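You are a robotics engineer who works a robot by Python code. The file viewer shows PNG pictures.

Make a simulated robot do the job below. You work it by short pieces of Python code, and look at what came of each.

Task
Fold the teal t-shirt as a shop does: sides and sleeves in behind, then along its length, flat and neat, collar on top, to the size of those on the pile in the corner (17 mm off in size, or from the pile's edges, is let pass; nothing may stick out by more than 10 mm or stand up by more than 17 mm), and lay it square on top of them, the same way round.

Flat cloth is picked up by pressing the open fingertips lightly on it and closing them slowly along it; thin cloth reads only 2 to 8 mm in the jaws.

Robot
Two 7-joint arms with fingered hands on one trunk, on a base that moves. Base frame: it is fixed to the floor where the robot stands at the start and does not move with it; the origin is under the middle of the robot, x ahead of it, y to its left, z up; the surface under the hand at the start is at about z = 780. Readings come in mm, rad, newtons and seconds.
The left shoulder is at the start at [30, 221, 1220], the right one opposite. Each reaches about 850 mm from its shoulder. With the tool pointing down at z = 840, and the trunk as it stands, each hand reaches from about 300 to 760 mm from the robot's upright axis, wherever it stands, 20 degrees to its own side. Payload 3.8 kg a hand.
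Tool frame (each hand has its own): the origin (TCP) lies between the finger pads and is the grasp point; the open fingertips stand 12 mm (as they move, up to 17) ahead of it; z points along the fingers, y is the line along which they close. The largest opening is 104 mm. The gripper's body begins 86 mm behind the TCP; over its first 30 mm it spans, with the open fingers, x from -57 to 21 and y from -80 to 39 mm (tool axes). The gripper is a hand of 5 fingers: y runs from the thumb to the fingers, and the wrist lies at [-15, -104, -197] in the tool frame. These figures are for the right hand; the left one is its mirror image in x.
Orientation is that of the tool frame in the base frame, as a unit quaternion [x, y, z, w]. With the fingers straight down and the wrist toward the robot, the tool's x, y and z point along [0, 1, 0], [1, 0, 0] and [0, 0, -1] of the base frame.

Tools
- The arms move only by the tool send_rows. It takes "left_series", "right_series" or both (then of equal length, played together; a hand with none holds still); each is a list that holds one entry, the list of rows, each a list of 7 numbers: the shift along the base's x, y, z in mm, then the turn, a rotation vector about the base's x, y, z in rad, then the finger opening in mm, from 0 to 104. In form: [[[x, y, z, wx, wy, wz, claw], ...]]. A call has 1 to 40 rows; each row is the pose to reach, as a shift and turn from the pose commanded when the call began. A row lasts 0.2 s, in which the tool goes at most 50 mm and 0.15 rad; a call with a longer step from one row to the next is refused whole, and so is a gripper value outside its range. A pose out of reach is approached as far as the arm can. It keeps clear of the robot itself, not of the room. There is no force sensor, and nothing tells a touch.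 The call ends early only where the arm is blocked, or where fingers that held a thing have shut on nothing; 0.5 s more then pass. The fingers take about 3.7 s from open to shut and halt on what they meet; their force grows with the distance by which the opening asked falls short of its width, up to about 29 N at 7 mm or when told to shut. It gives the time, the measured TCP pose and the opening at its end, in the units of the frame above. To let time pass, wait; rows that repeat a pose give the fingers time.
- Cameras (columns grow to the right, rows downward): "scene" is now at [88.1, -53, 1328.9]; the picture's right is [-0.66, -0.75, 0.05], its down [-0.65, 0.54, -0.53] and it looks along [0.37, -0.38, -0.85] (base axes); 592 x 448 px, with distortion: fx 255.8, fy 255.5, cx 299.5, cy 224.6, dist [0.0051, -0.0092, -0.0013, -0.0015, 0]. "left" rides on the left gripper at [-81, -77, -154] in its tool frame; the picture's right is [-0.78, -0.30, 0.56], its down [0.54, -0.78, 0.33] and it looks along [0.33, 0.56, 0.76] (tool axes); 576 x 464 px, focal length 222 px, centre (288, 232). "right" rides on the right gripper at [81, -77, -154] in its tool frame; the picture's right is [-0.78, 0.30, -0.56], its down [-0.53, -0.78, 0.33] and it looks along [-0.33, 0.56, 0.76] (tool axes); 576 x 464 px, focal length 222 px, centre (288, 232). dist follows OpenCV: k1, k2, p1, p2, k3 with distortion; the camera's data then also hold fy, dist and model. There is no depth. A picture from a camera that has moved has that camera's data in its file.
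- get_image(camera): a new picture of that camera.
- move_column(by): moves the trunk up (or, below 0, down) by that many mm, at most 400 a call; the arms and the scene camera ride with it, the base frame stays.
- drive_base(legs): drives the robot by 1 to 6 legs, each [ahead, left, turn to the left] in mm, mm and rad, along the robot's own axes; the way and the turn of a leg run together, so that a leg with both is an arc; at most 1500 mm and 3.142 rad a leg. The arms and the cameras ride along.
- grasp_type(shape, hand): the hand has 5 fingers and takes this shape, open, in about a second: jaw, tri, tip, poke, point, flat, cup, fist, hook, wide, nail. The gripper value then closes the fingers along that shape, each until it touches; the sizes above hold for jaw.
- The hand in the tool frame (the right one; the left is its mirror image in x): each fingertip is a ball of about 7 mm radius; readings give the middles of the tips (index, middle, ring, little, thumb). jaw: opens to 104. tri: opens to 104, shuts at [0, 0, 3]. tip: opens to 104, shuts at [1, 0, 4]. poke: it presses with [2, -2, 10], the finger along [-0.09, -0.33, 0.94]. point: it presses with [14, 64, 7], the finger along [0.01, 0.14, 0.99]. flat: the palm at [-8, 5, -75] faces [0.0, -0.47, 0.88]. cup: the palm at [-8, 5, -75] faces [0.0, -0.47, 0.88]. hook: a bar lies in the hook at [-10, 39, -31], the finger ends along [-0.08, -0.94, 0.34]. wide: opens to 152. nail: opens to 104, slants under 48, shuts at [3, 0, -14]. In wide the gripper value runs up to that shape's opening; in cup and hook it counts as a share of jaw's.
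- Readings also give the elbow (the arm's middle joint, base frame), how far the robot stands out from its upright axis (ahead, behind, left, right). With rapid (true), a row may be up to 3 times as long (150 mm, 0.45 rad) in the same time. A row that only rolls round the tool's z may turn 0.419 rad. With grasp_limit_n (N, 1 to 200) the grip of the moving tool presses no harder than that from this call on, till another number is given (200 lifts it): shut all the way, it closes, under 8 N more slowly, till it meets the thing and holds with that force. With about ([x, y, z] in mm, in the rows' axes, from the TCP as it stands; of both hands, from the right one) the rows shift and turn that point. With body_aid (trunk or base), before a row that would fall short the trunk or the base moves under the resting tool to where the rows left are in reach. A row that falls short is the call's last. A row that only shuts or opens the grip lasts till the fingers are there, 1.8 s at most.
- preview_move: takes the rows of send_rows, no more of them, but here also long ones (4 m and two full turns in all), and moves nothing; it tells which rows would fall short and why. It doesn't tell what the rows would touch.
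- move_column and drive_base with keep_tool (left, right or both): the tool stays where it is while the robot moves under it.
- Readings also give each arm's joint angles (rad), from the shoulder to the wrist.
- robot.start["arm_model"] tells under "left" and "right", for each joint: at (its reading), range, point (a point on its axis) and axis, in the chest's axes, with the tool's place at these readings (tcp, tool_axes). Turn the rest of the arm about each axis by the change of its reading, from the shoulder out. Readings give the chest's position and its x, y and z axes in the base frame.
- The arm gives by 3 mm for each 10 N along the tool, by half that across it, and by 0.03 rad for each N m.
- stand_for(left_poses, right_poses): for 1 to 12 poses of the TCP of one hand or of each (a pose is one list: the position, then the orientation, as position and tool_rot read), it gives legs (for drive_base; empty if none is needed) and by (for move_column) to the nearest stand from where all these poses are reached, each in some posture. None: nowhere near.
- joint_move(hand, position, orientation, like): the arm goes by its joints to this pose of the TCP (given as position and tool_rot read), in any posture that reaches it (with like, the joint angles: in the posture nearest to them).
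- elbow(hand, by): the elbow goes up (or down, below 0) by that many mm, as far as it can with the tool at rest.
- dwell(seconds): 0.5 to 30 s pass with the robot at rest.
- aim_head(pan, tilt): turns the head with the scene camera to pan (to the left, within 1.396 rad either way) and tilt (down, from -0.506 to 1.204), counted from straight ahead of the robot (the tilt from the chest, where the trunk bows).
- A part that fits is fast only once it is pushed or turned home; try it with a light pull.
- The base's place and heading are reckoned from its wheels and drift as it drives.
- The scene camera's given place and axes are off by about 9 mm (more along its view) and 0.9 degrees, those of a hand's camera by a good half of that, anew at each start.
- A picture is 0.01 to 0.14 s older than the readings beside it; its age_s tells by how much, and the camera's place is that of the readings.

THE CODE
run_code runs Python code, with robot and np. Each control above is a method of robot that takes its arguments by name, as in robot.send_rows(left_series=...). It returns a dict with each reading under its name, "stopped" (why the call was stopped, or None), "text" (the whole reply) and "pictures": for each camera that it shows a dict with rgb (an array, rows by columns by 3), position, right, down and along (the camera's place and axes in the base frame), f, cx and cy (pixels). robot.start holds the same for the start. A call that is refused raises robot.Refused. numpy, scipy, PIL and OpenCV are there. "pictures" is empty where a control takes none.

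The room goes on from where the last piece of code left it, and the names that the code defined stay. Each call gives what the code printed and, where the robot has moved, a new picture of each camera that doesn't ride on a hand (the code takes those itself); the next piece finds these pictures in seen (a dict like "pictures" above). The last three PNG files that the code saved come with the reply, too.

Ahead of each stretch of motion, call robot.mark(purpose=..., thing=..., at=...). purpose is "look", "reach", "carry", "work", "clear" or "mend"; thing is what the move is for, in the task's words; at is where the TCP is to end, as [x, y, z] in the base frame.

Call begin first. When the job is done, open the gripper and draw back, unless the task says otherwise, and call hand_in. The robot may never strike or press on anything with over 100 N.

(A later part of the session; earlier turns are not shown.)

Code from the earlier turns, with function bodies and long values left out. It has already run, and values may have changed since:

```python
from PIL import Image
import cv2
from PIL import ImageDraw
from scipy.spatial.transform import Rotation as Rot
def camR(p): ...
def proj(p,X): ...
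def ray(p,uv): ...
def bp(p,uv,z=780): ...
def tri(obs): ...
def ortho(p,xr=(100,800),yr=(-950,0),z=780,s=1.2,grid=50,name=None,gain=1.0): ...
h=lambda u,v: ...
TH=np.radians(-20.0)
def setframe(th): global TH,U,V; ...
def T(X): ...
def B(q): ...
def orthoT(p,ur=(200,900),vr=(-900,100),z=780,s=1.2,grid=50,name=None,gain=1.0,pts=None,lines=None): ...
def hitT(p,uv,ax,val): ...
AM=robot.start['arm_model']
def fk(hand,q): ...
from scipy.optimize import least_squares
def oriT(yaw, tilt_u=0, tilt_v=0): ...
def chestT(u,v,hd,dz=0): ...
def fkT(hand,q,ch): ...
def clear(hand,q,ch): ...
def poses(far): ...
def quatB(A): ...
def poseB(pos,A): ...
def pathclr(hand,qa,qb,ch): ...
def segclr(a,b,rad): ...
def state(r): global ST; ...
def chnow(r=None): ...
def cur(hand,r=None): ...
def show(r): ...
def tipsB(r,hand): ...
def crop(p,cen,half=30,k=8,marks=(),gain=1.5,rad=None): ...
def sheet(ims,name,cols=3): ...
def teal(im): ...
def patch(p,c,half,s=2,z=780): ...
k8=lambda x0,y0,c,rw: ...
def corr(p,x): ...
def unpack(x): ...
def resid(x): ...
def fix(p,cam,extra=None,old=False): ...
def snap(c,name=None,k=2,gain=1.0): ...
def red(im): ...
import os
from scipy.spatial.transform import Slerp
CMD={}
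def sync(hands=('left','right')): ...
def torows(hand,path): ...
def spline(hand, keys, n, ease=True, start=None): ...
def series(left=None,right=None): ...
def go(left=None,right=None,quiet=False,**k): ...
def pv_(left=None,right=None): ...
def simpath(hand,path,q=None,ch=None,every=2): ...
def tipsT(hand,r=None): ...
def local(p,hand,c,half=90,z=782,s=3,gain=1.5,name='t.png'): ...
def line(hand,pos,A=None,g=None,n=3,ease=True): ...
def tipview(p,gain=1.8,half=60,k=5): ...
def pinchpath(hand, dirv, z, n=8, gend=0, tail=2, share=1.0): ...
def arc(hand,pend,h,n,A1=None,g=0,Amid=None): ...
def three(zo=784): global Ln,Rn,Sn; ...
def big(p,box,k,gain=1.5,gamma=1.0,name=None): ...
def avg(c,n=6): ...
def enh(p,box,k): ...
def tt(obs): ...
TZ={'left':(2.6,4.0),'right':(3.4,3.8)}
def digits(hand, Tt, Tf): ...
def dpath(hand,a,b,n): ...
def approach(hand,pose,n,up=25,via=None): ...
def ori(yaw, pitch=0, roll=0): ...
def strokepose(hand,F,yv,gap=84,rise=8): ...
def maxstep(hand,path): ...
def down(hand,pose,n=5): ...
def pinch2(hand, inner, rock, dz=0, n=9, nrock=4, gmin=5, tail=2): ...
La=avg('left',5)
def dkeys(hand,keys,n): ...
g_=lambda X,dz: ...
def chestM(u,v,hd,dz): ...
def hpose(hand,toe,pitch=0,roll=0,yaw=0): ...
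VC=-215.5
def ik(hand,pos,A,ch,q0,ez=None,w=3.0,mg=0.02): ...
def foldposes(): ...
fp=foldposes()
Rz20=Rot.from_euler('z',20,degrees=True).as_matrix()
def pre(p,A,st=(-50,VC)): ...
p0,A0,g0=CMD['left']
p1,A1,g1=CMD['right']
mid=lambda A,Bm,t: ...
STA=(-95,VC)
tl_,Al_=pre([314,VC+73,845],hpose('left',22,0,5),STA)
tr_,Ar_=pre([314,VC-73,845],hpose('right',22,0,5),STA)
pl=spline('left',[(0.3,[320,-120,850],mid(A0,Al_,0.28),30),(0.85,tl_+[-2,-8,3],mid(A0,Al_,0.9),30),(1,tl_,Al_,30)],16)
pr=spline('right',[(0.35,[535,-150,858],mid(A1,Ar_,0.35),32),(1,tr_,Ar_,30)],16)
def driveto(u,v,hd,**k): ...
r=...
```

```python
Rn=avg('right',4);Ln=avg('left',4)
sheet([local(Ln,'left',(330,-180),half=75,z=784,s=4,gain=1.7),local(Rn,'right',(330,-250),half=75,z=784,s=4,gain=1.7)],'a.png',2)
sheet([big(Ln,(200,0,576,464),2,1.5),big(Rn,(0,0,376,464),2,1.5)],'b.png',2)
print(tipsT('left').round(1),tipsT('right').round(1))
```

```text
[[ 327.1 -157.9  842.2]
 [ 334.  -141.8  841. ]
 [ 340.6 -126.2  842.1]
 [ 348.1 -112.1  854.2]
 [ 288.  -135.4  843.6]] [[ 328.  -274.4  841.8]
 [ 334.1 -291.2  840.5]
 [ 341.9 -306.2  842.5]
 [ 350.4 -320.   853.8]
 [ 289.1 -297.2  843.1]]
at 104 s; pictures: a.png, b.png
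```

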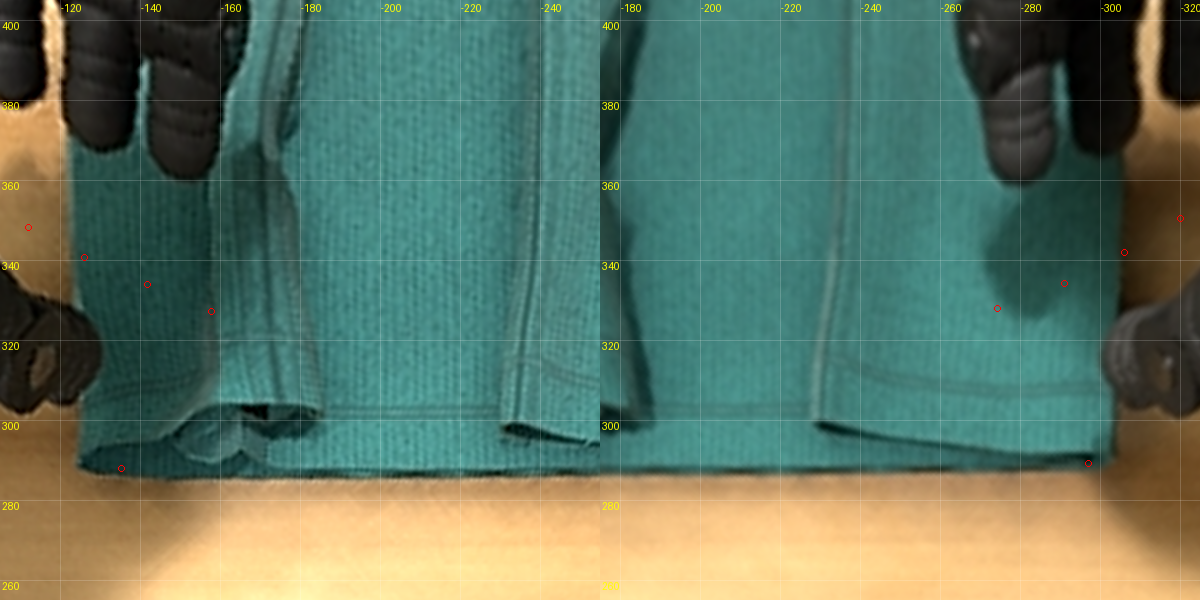

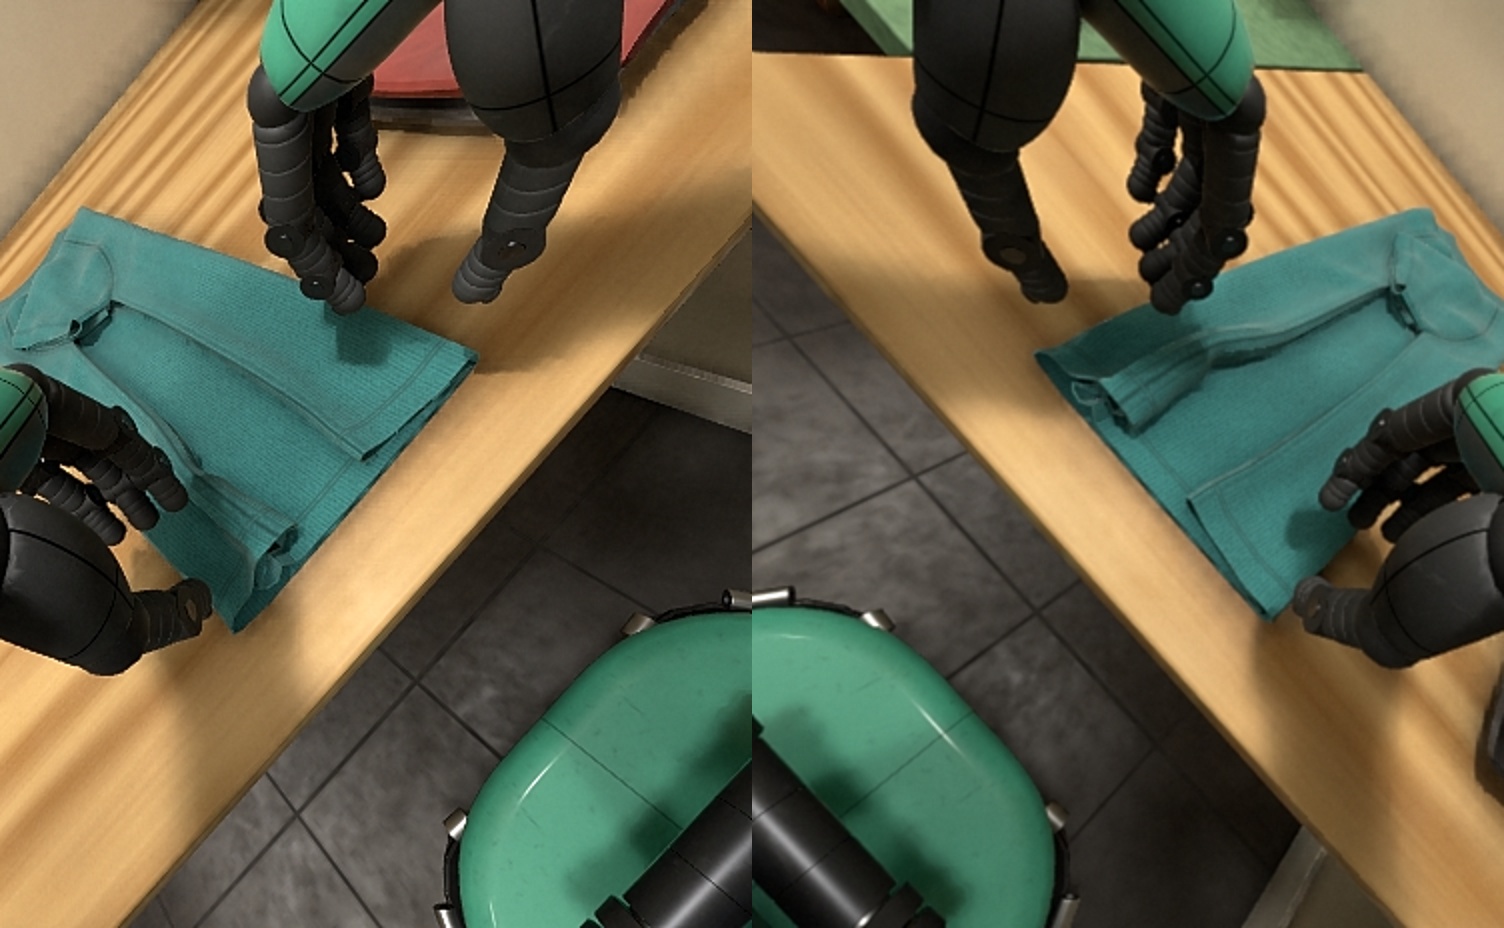

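```python
Rn=avg('right',8);Ln=avg('left',8);Sn=avg('scene',8)
def gray(p,ur,vr,z,s):
    g=orthoT({**p,'rgb':p['rgb'].astype(np.float32)},ur=ur,vr=vr,z=z,s=s).astype(np.float32)[...,1]
    return np.log(g+5)
def sweep(ps,ur,vr,zs,s=1.5,win=9):
    sc=[]
    for z in zs:
        gs=[]
        for p in ps:
            g=gray(p,ur,vr,z,s); g=cv2.GaussianBlur(g,(0,0),1.0*s)-cv2.GaussianBlur(g,(0,0),4*s); gs.append(g)
        tot=0;n=0
        for i in range(len(gs)):
            for j in range(i):
                bl=lambda a:cv2.GaussianBlur(a,(0,0),win*s/1.5)
                tot=tot+bl(gs[i]*gs[j])/np.sqrt(bl(gs[i]**2)*bl(gs[j]**2)+1e-9); n+=1
        sc.append(tot/n)
    sc=np.array(sc); return np.array(zs)[sc.argmax(0)],sc.max(0)
ur,vr=(270,750),(-320,-110)
Z,C=sweep([Ln,Rn,Sn],ur,vr,np.arange(776,822,1.5))
import matplotlib; matplotlib.use('Agg')
```

```text
Traceback (most recent call last):
  File "code68", line 21, in <module>
    import matplotlib; matplotlib.use('Agg')
    ^^^^^^^^^^^^^^^^^
ModuleNotFoundError: No module named 'matplotlib'
at 104 s; pictures: none, as the robot has not moved
```

```python
def hmap(Z,C,ur,vr,s,z0=780,z1=815,th=0.45,k=1.3):
    im=cv2.applyColorMap(np.clip((Z-z0)/(z1-z0)*255,0,255).astype(np.uint8),cv2.COLORMAP_TURBO)[...,::-1].copy(); im[C<th]=0
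    I=Image.fromarray(im); d=ImageDraw.Draw(I)
    for i in range(15,Z.shape[0],30):
        for j in range(15,Z.shape[1]-10,36):
            if C[i,j]>th: d.text((j-6,i-5),'%d'%round(Z[i,j]-780),fill=(255,255,255))
    return I.resize((int(I.width*k),int(I.height*k)))
ims=[hmap(Z,C,ur,vr,1.5)]
for p in (Ln,Rn,Sn):
    orthoT(p,ur=ur,vr=vr,z=792,s=1.95,grid=50,name='t.png',gain=1.7); ims.append(Image.open('t.png').copy())
os.remove('t.png'); sheet(ims,'a.png',4)
sheet([enh(Ln,(200,110,290,200),8),enh(Rn,(290,100,380,190),8)],'b.png',2)
```

```text
at 104 s; pictures: a.png, b.png
```

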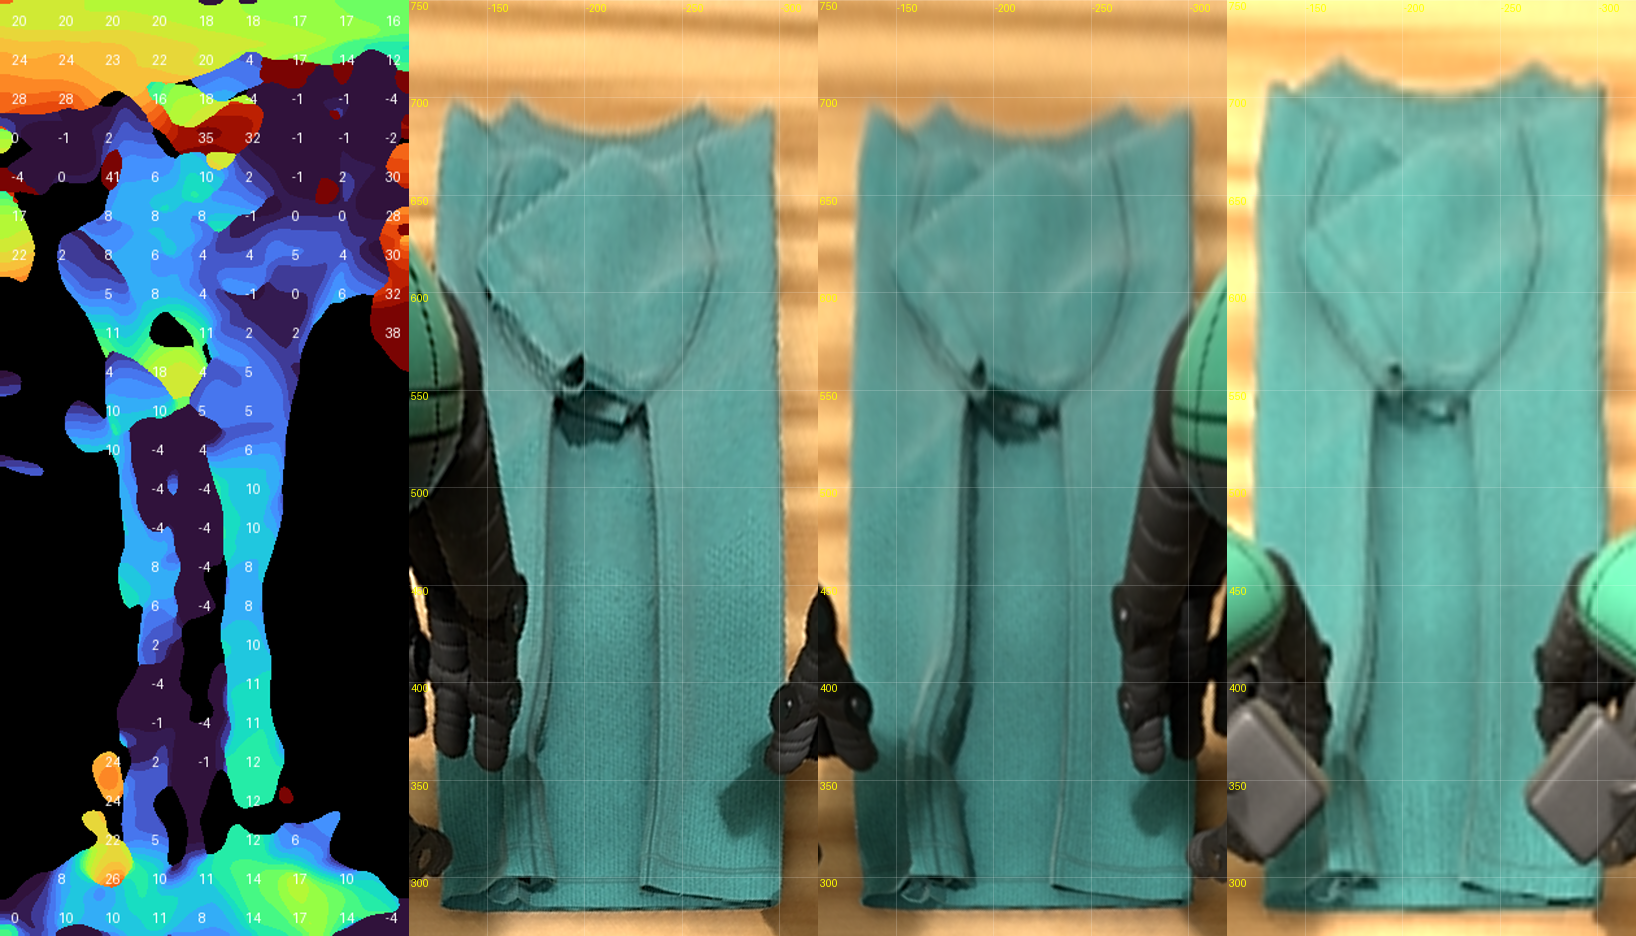

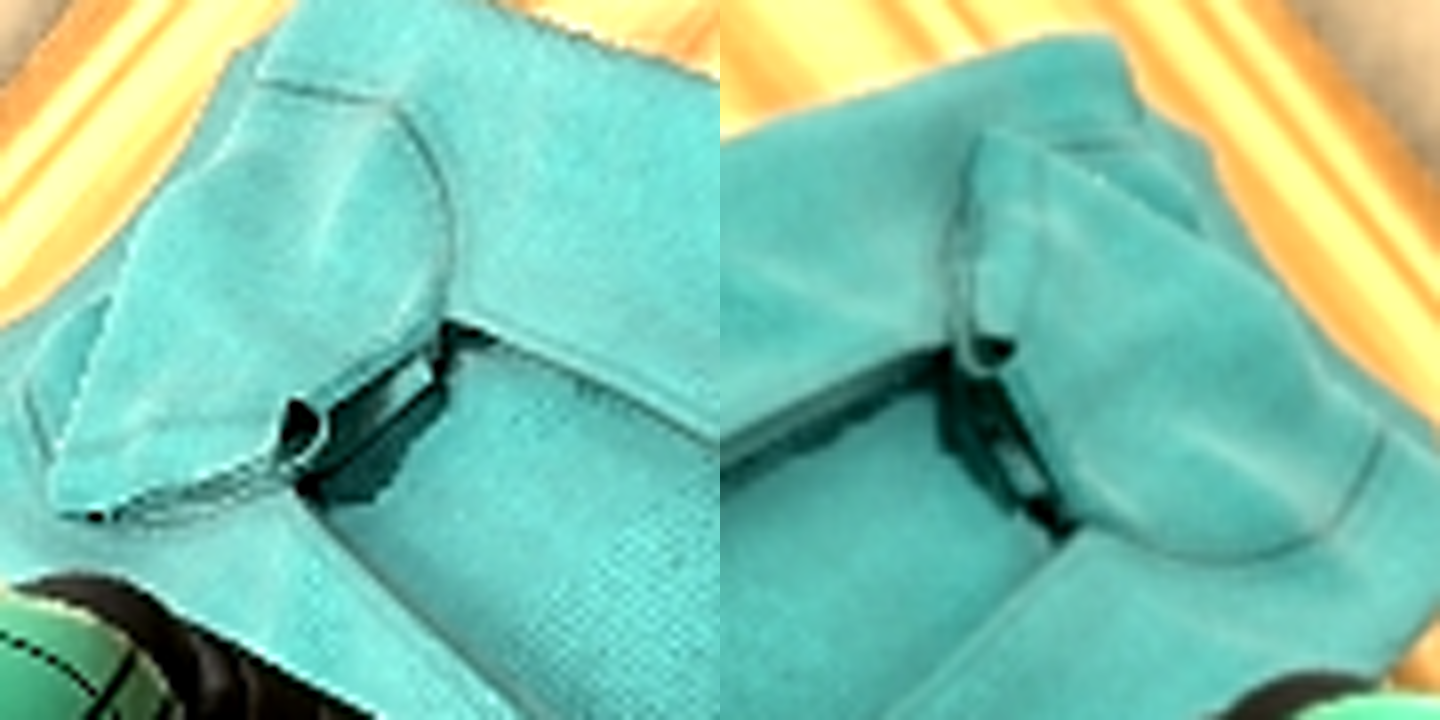

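```python
def enh2(p,box,k,gam=0.75):
    a=p['rgb'][box[1]:box[3],box[0]:box[2]].astype(np.float32); g=a[...,1]; m=teal(a)>0.8
    l,hh=np.percentile(g[m],[0.5,99.8]); g=np.clip((g-l)/(hh-l),0,1)**gam
    I=Image.fromarray(cv2.resize((g*255).astype(np.uint8),None,fx=k,fy=k,interpolation=cv2.INTER_CUBIC)).convert('RGB')
    d=ImageDraw.Draw(I)
    for x in range((box[0]//10+1)*10,box[2],10): d.text(((x-box[0]+.5)*k,0),str(x),fill=(255,255,0))
    for y in range((box[1]//10+1)*10,box[3],10): d.text((0,(y-box[1]+.5)*k),str(y),fill=(255,255,0))
    return I
sheet([enh2(Ln,(305,250,370,325),12),enh2(Rn,(135,165,205,230),12)],'a.png',2)
enh2(La,(310,340,385,445),10).save('b.png')
```

```text
at 104 s; pictures: a.png, b.png
```

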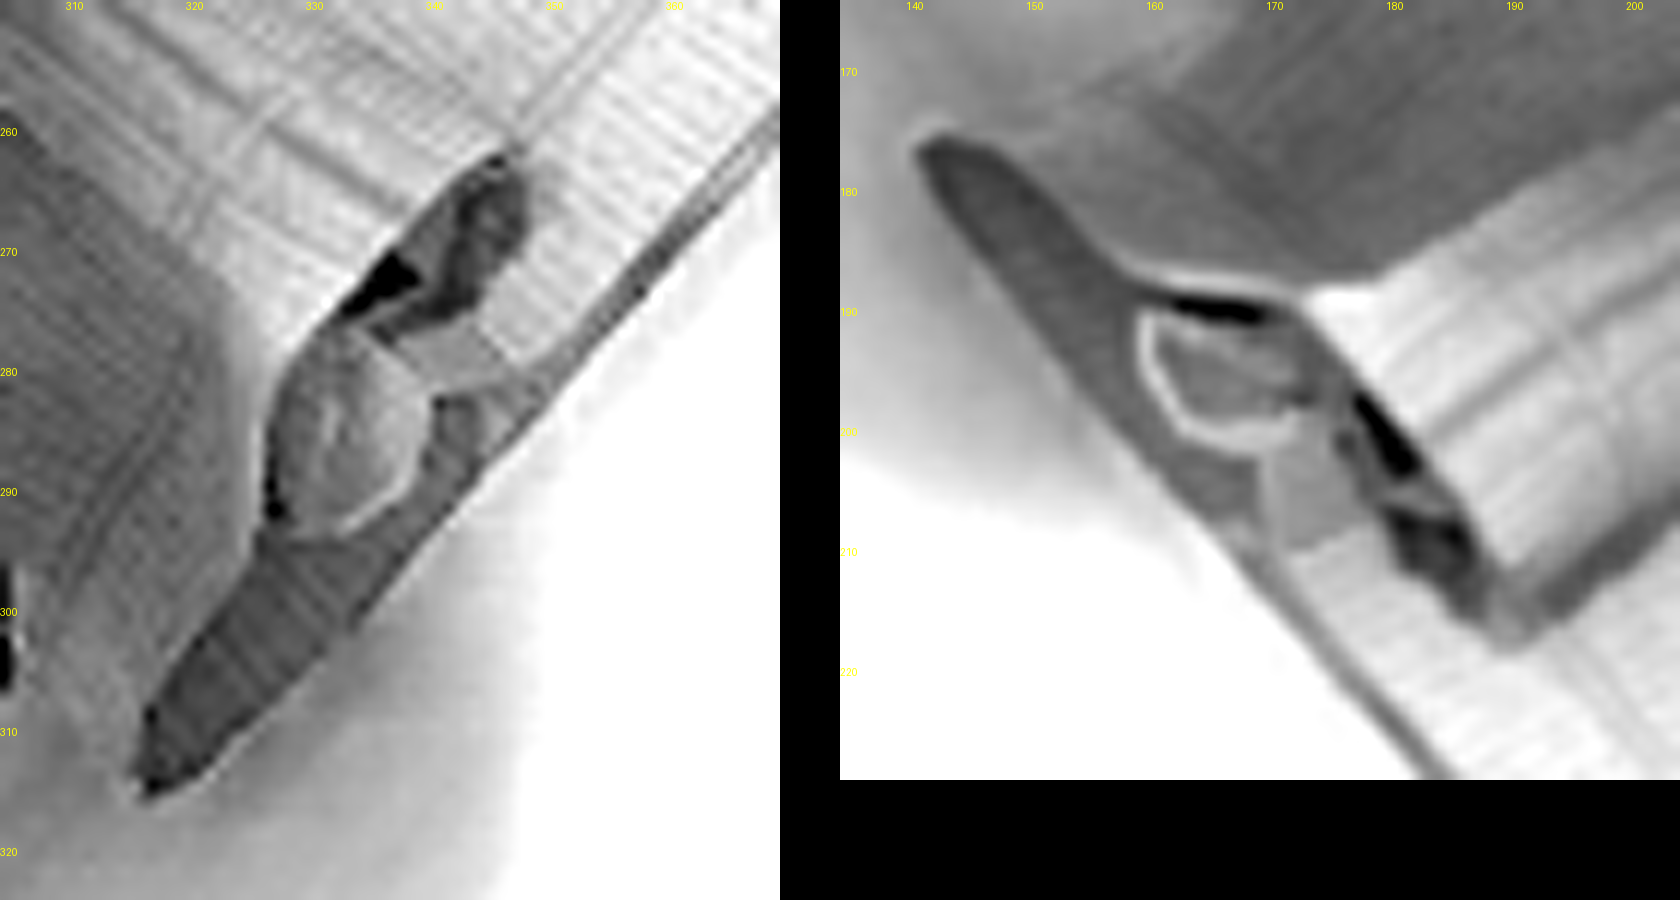

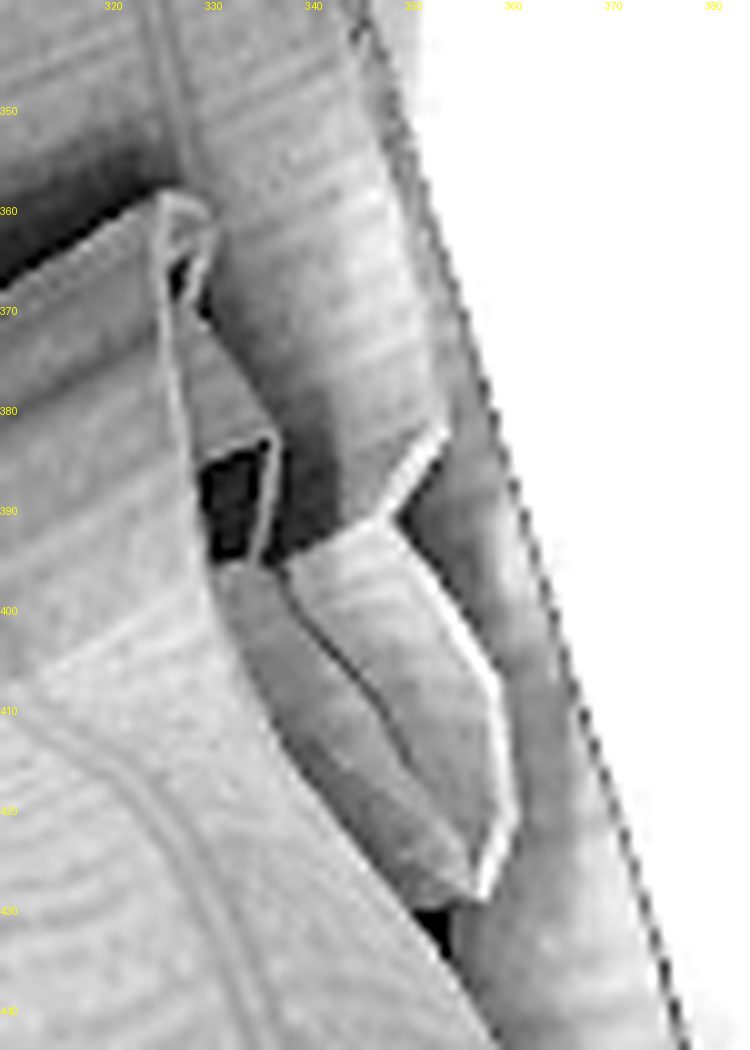

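```python
sync()
CMD['left']=(CMD['left'][0],CMD['left'][1],30); CMD['right']=(CMD['right'][0],CMD['right'][1],30)
def tipoff(hand,k,g):
    sx=1 if hand=='right' else -1; y=g/2+7.15
    return {'index':np.array([6*sx,y,3.9]),'middle':np.array([-11*sx,y,3.9]),'mid':np.array([-2.5*sx,y,3.9]),'thumb':np.array([0,-y,2.8])}[k]
def at(hand,k,X,A,g): return np.array(X,float)-A@tipoff(hand,k,g),A,g
robot.mark(purpose='mend',thing='teal t-shirt, press the hem pleat flat',at=B(np.array([282,-156,792.])).tolist())
Ap=hpose('left',22,-8,1)
k1=at('left','mid',[301,-164,818],Ap,30); k2=at('left','mid',[301,-161,786.5],Ap,30); k3=at('left','mid',[326,-150,826],hpose('left',22,0,4),30)
pl=spline('left',[(0.5,*k1),(1,*k2)],7)
pl+=[k2]+spline('left',[(0.45,k2[0]+[0,0,26],Ap,30),(1,*k3)],6,start=k2)
pv_(pl,None)
r=go(pl,None,quiet=True)
Rn=avg('right',6);Ln=avg('left',6)
c1=proj(Ln,B(np.array([290,-160,792.]))).astype(int); c2=proj(Rn,B(np.array([290,-160,792.]))).astype(int)
sheet([enh2(Ln,(c1[0]-45,c1[1]-45,c1[0]+30,c1[1]+40),10),enh2(Rn,(c2[0]-35,c2[1]-40,c2[0]+40,c2[1]+35),10)],'a.png',2)
```

```text
every row is in reach
left fingertips at the last pose, as now bent (base frame): [[249.0, -258.0, 826.0], [261.0, -246.0, 825.0], [272.0, -233.0, 827.0], [284.0, -223.0, 839.0], [220.0, -224.0, 827.0]]
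    left err [-0.2  0.1  0.8] [ 0.   0.  -0.1] tips [-6.1, 21.8, 4.3] [11.5, 22.2, 3.9] [0.1, -22.9, 2.3] open 30.1
at 108 s; pictures: scene, a.png
```

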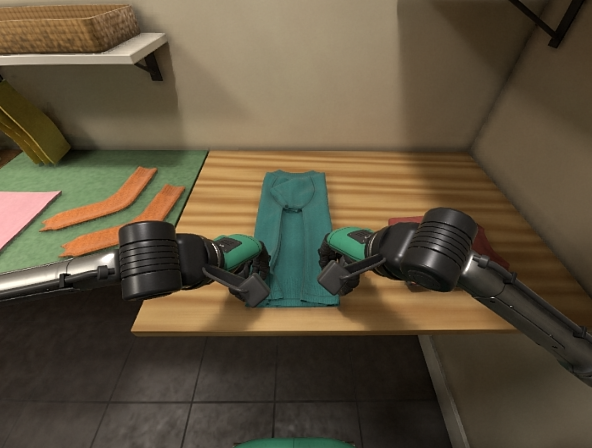

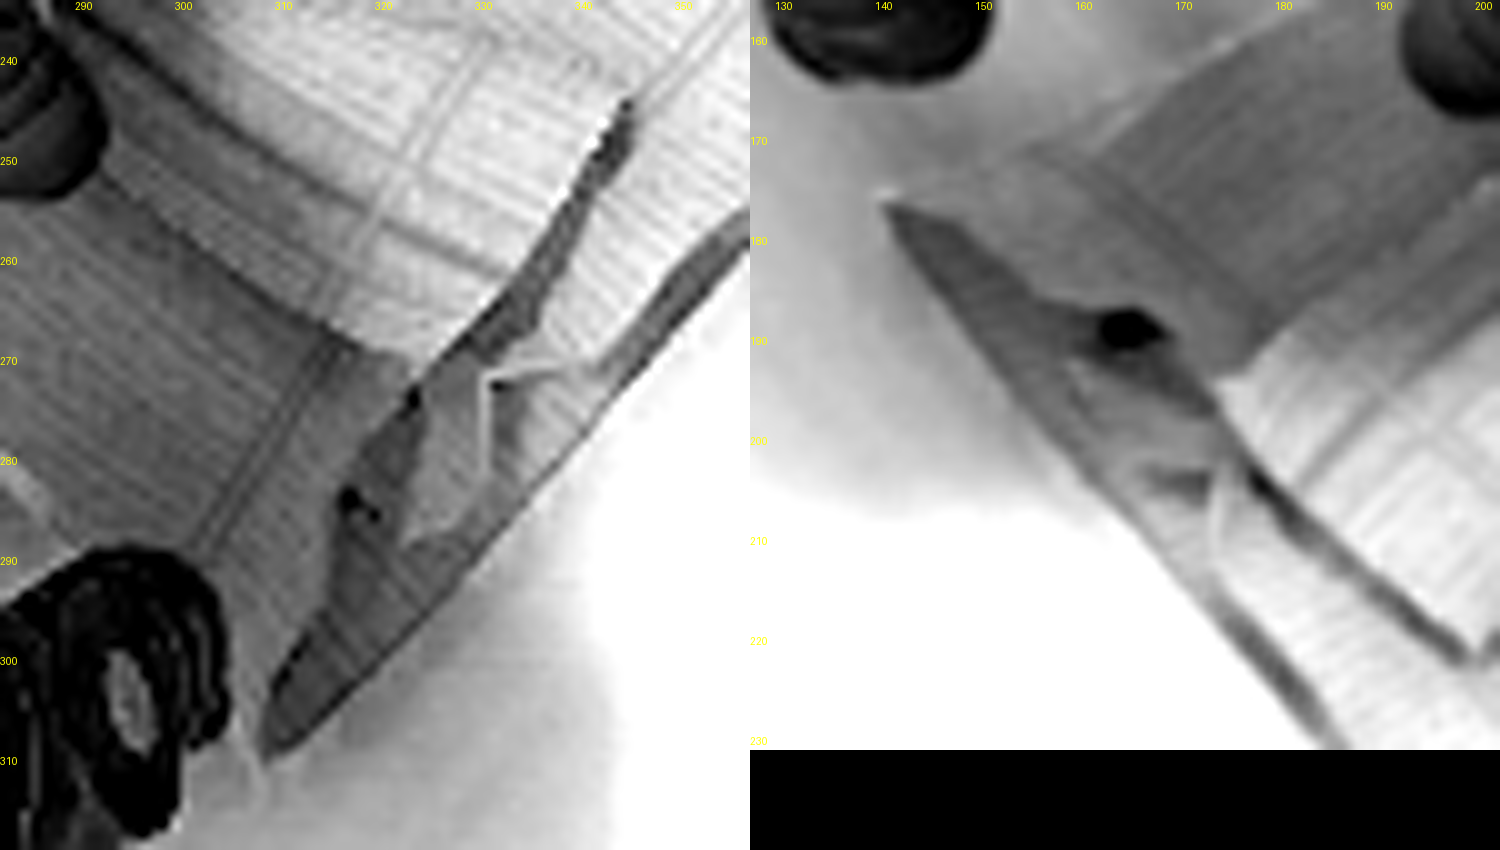

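```python
print('corner',tt([(Ln,(344.5,243.5)),(Rn,(199.5,221.5))]))
print('valley',tt([(Ln,(323,270.5)),(Rn,(173.5,194))]))
print('lump',tt([(Ln,(315,282.5)),(Rn,(163,186))]))
print('apex',tt([(Ln,(308.5,309.5)),(Rn,(140,176))]))
print('kink',tt([(Ln,(341.5,270.5)),(Rn,(173,214))]))
sheet([local(Ln,'left',(330,-180),half=75,z=784,s=4,gain=1.7),local(Rn,'right',(330,-230),half=75,z=784,s=4,gain=1.7)],'a.png',2)
sheet([big(Ln,(200,100,450,350),3,1.5),big(Rn,(110,100,360,350),3,1.5)],'b.png',2)
```

```text
corner (array([ 304. , -195.8,  786.2]), array([0.6, 0.6]))
valley (array([ 297.6, -163.3,  797.2]), array([0.4, 0.4]))
lump (array([ 297.1, -149.8,  793.2]), array([0.9, 0.9]))
apex (array([ 290.9, -124.5,  779.6]), array([0.3, 0.3]))
kink (array([ 290.8, -174. ,  780.4]), array([0.7, 0.7]))
at 108 s; pictures: a.png, b.png
```

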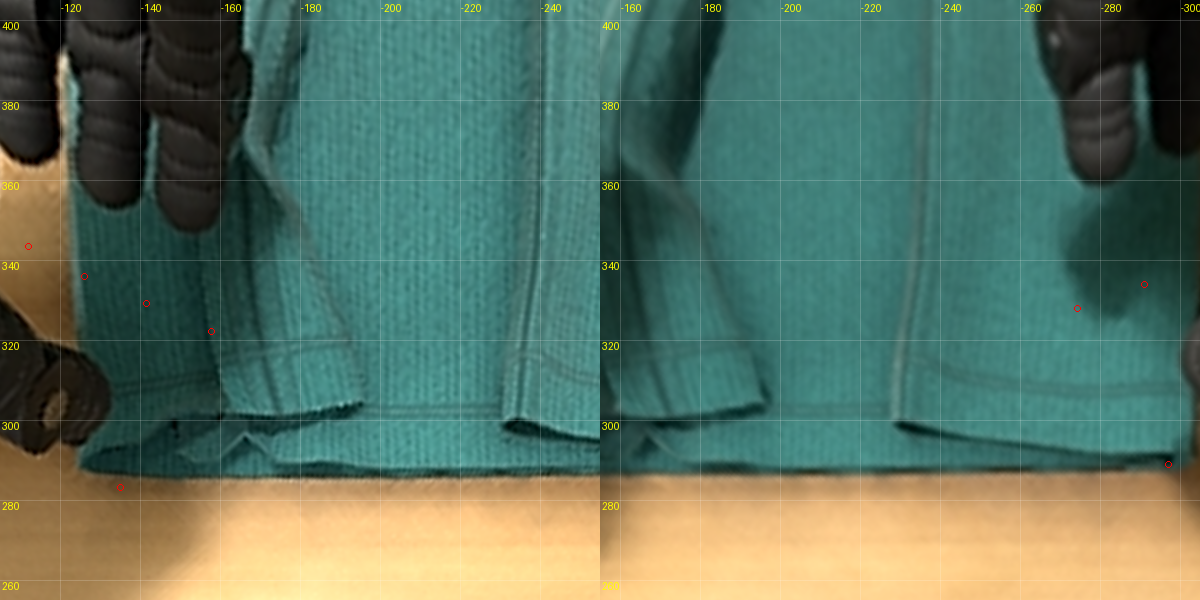

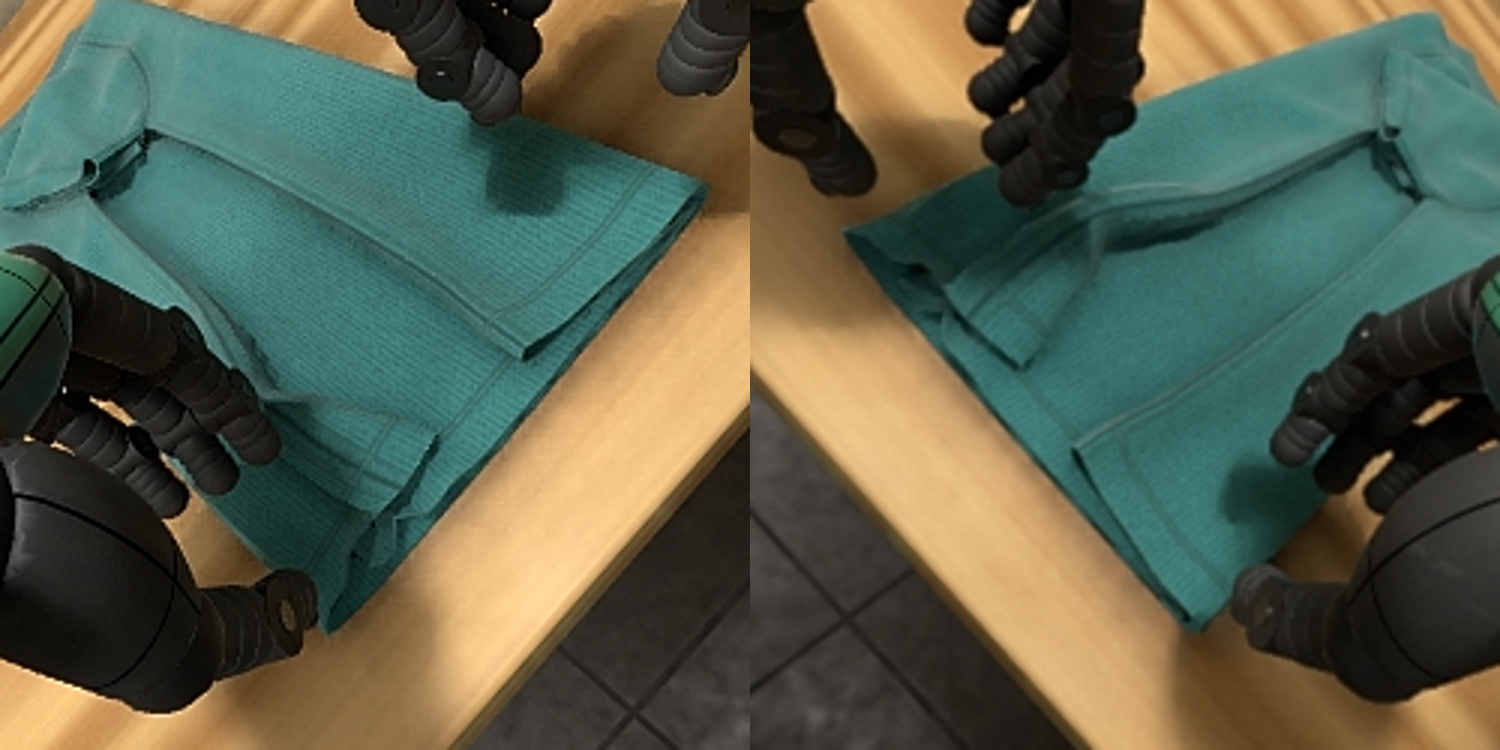

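```python
three()
Image.fromarray(Sn['rgb']).resize((1184,896),Image.LANCZOS).save('b.png')
print(TZ); print(ST['text'])
```

```text
{'left': (2.6, 4.0), 'right': (3.4, 3.8)}
time: 107.6
left_position: [236.9, -239.1, 830.9]
left_tool_rot: [0.913, 0.406, -0.032, 0.014]
left_opening: 30.1
left_shape: jaw
left_fingertips: [[-6.1, 21.8, 4.3], [11.5, 22.2, 3.9], [28.3, 22.5, 1.3], [43.0, 24.3, -12.1], [0.1, -22.9, 2.3]]
left_joint angles: [1.187, 1.0, -1.333, 2.393, 0.675, -1.211, 1.063]
left_elbow: [191.0, 181.1, 1021.0]
right_position: [192.4, -377.6, 845.6]
right_tool_rot: [0.693, 0.72, 0.03, -0.031]
right_opening: 29.8
right_shape: jaw
right_fingertips: [[6.5, 22.1, 4.2], [-11.4, 21.4, 3.9], [-28.0, 23.0, 0.5], [-43.0, 25.7, -12.1], [0.2, -22.5, 2.3]]
right_joint angles: [0.586, 0.747, -0.682, 2.395, 0.586, -1.477, 0.702]
right_elbow: [-143.0, -608.9, 914.0]
left joints allow a turn about the tool's z of: [4.014, -1.745]
trunk travel left (down, up): [-195.0, 262.0]
robot x, y, heading: [-170.9, -171.6, -0.343]
stands out: [470.0, 340.0, 510.0, 480.0]
chest position: [-146.6, -177.0, 1120.0]
chest axes: [[0.9256, -0.3331, -0.1796], [0.3386, 0.9409, 0.0], [0.169, -0.0608, 0.9837]]
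head pan, tilt: [-0.002, 0.62]
at 108 s; pictures: a.png, c.png, b.png
```

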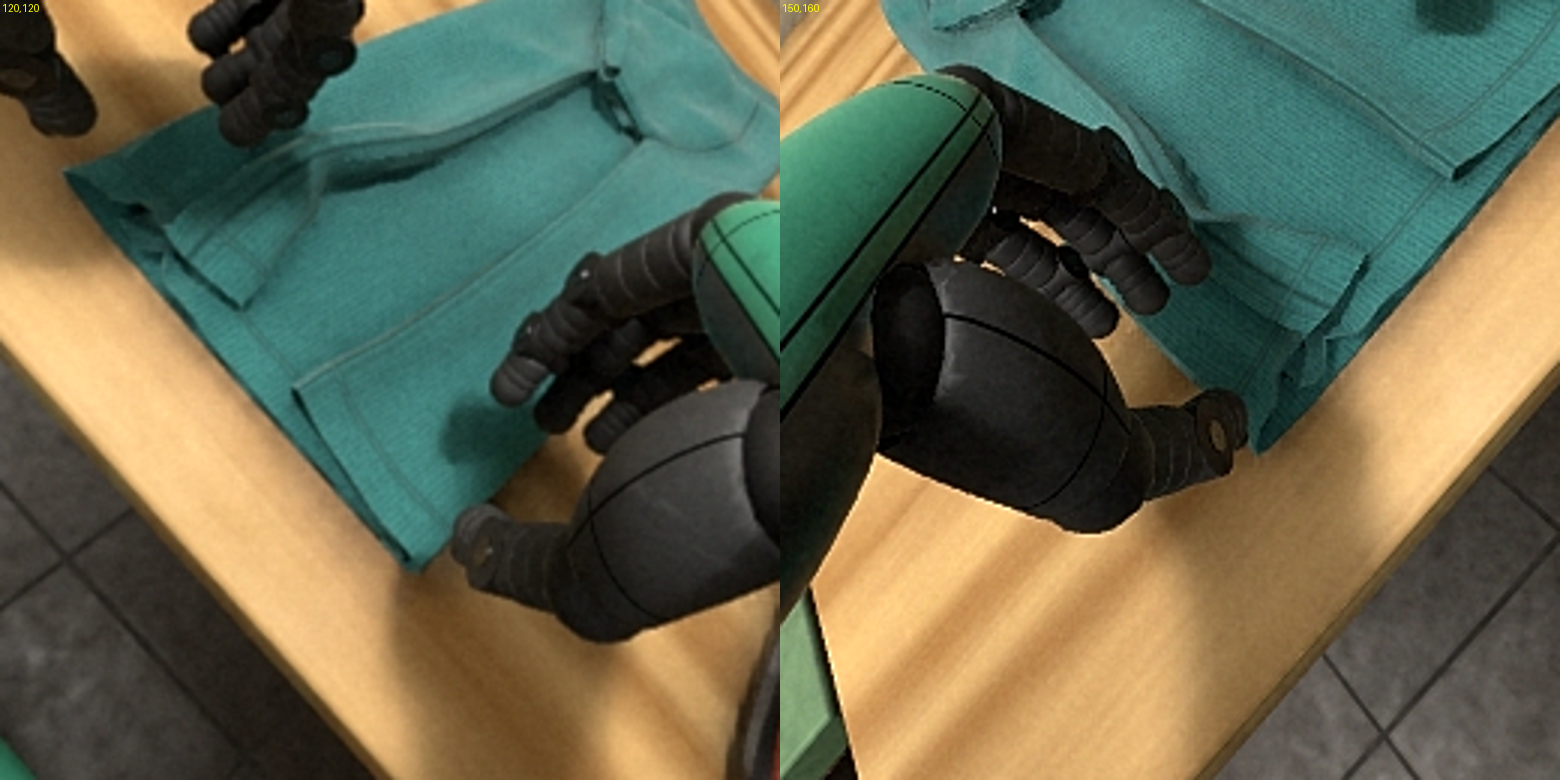

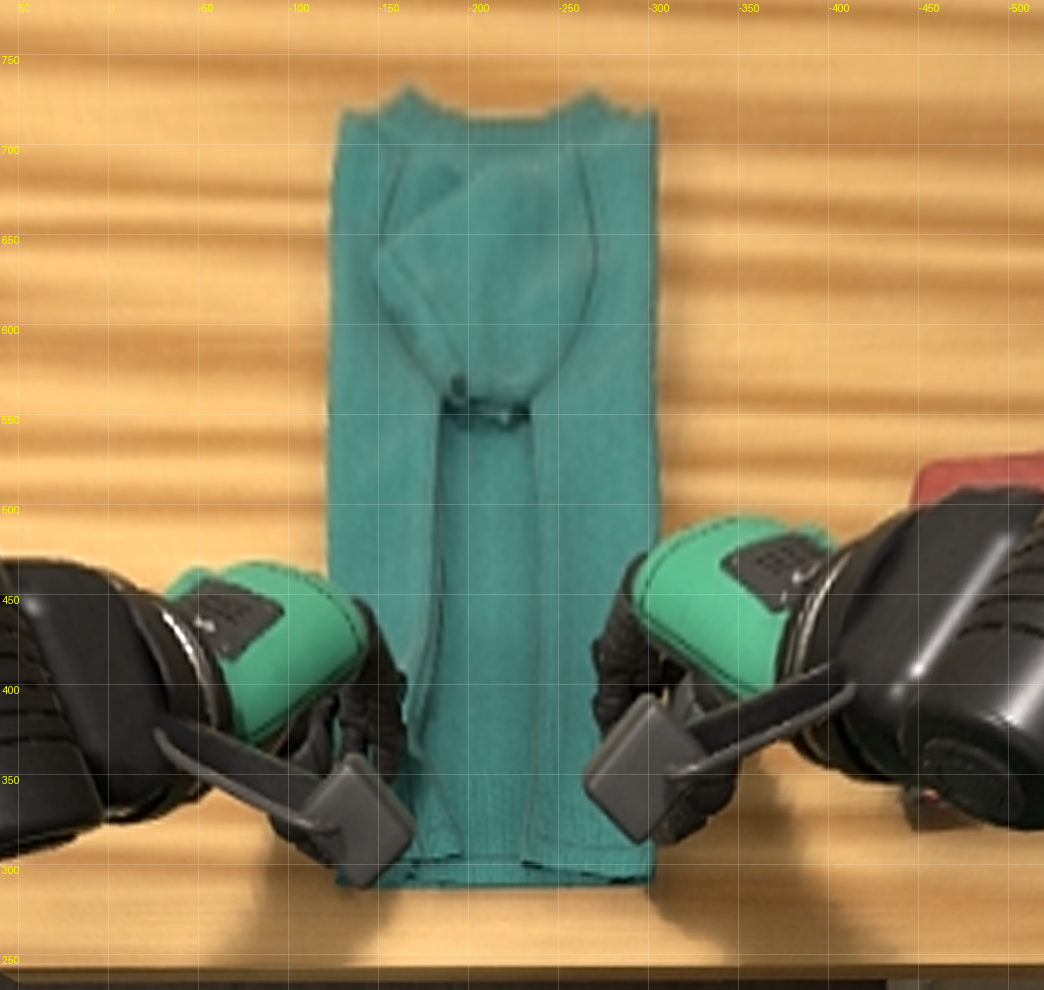

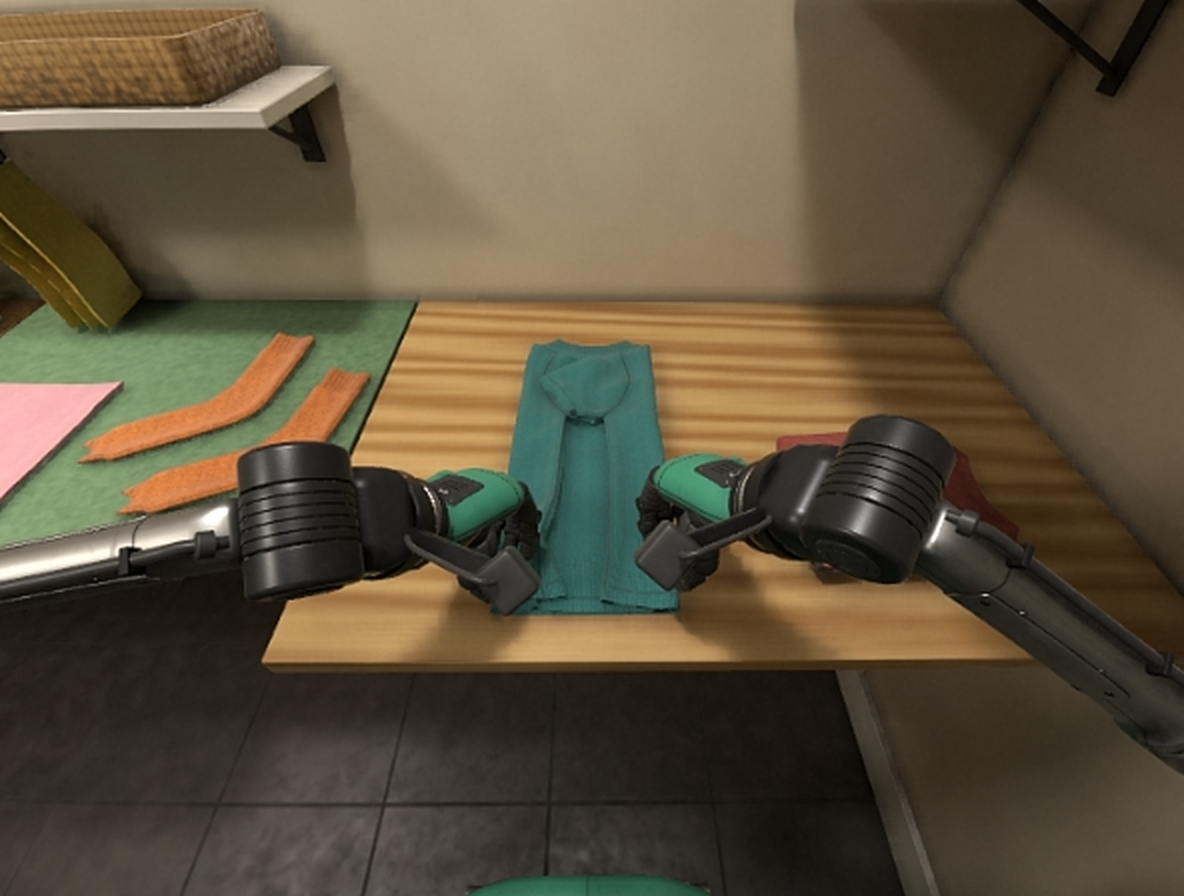

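```python
Ra=avg('right');La=avg('left');Sa=avg('scene')
sheet([local(La,'left',(320,-165),60,z=783,s=6,gain=1.7),local(Ra,'right',(320,-265),60,z=783,s=6,gain=1.7),local(Ra,'left',(320,-165),60,z=783,s=6,gain=1.7),local(La,'right',(320,-265),60,z=783,s=6,gain=1.7)],'a.png',2)
print(tipsT('left').round(1)); print(tipsT('right').round(1))
```

```text
[[ 322.2 -157.8  827. ]
 [ 329.2 -141.6  826.2]
 [ 335.8 -126.   827.6]
 [ 343.3 -112.2  840. ]
 [ 283.1 -135.1  828.6]]
[[ 327.8 -274.3  842. ]
 [ 333.9 -291.1  840.7]
 [ 341.8 -306.1  842.7]
 [ 350.3 -320.   854. ]
 [ 289.  -297.2  843.3]]
at 108 s; pictures: a.png
```

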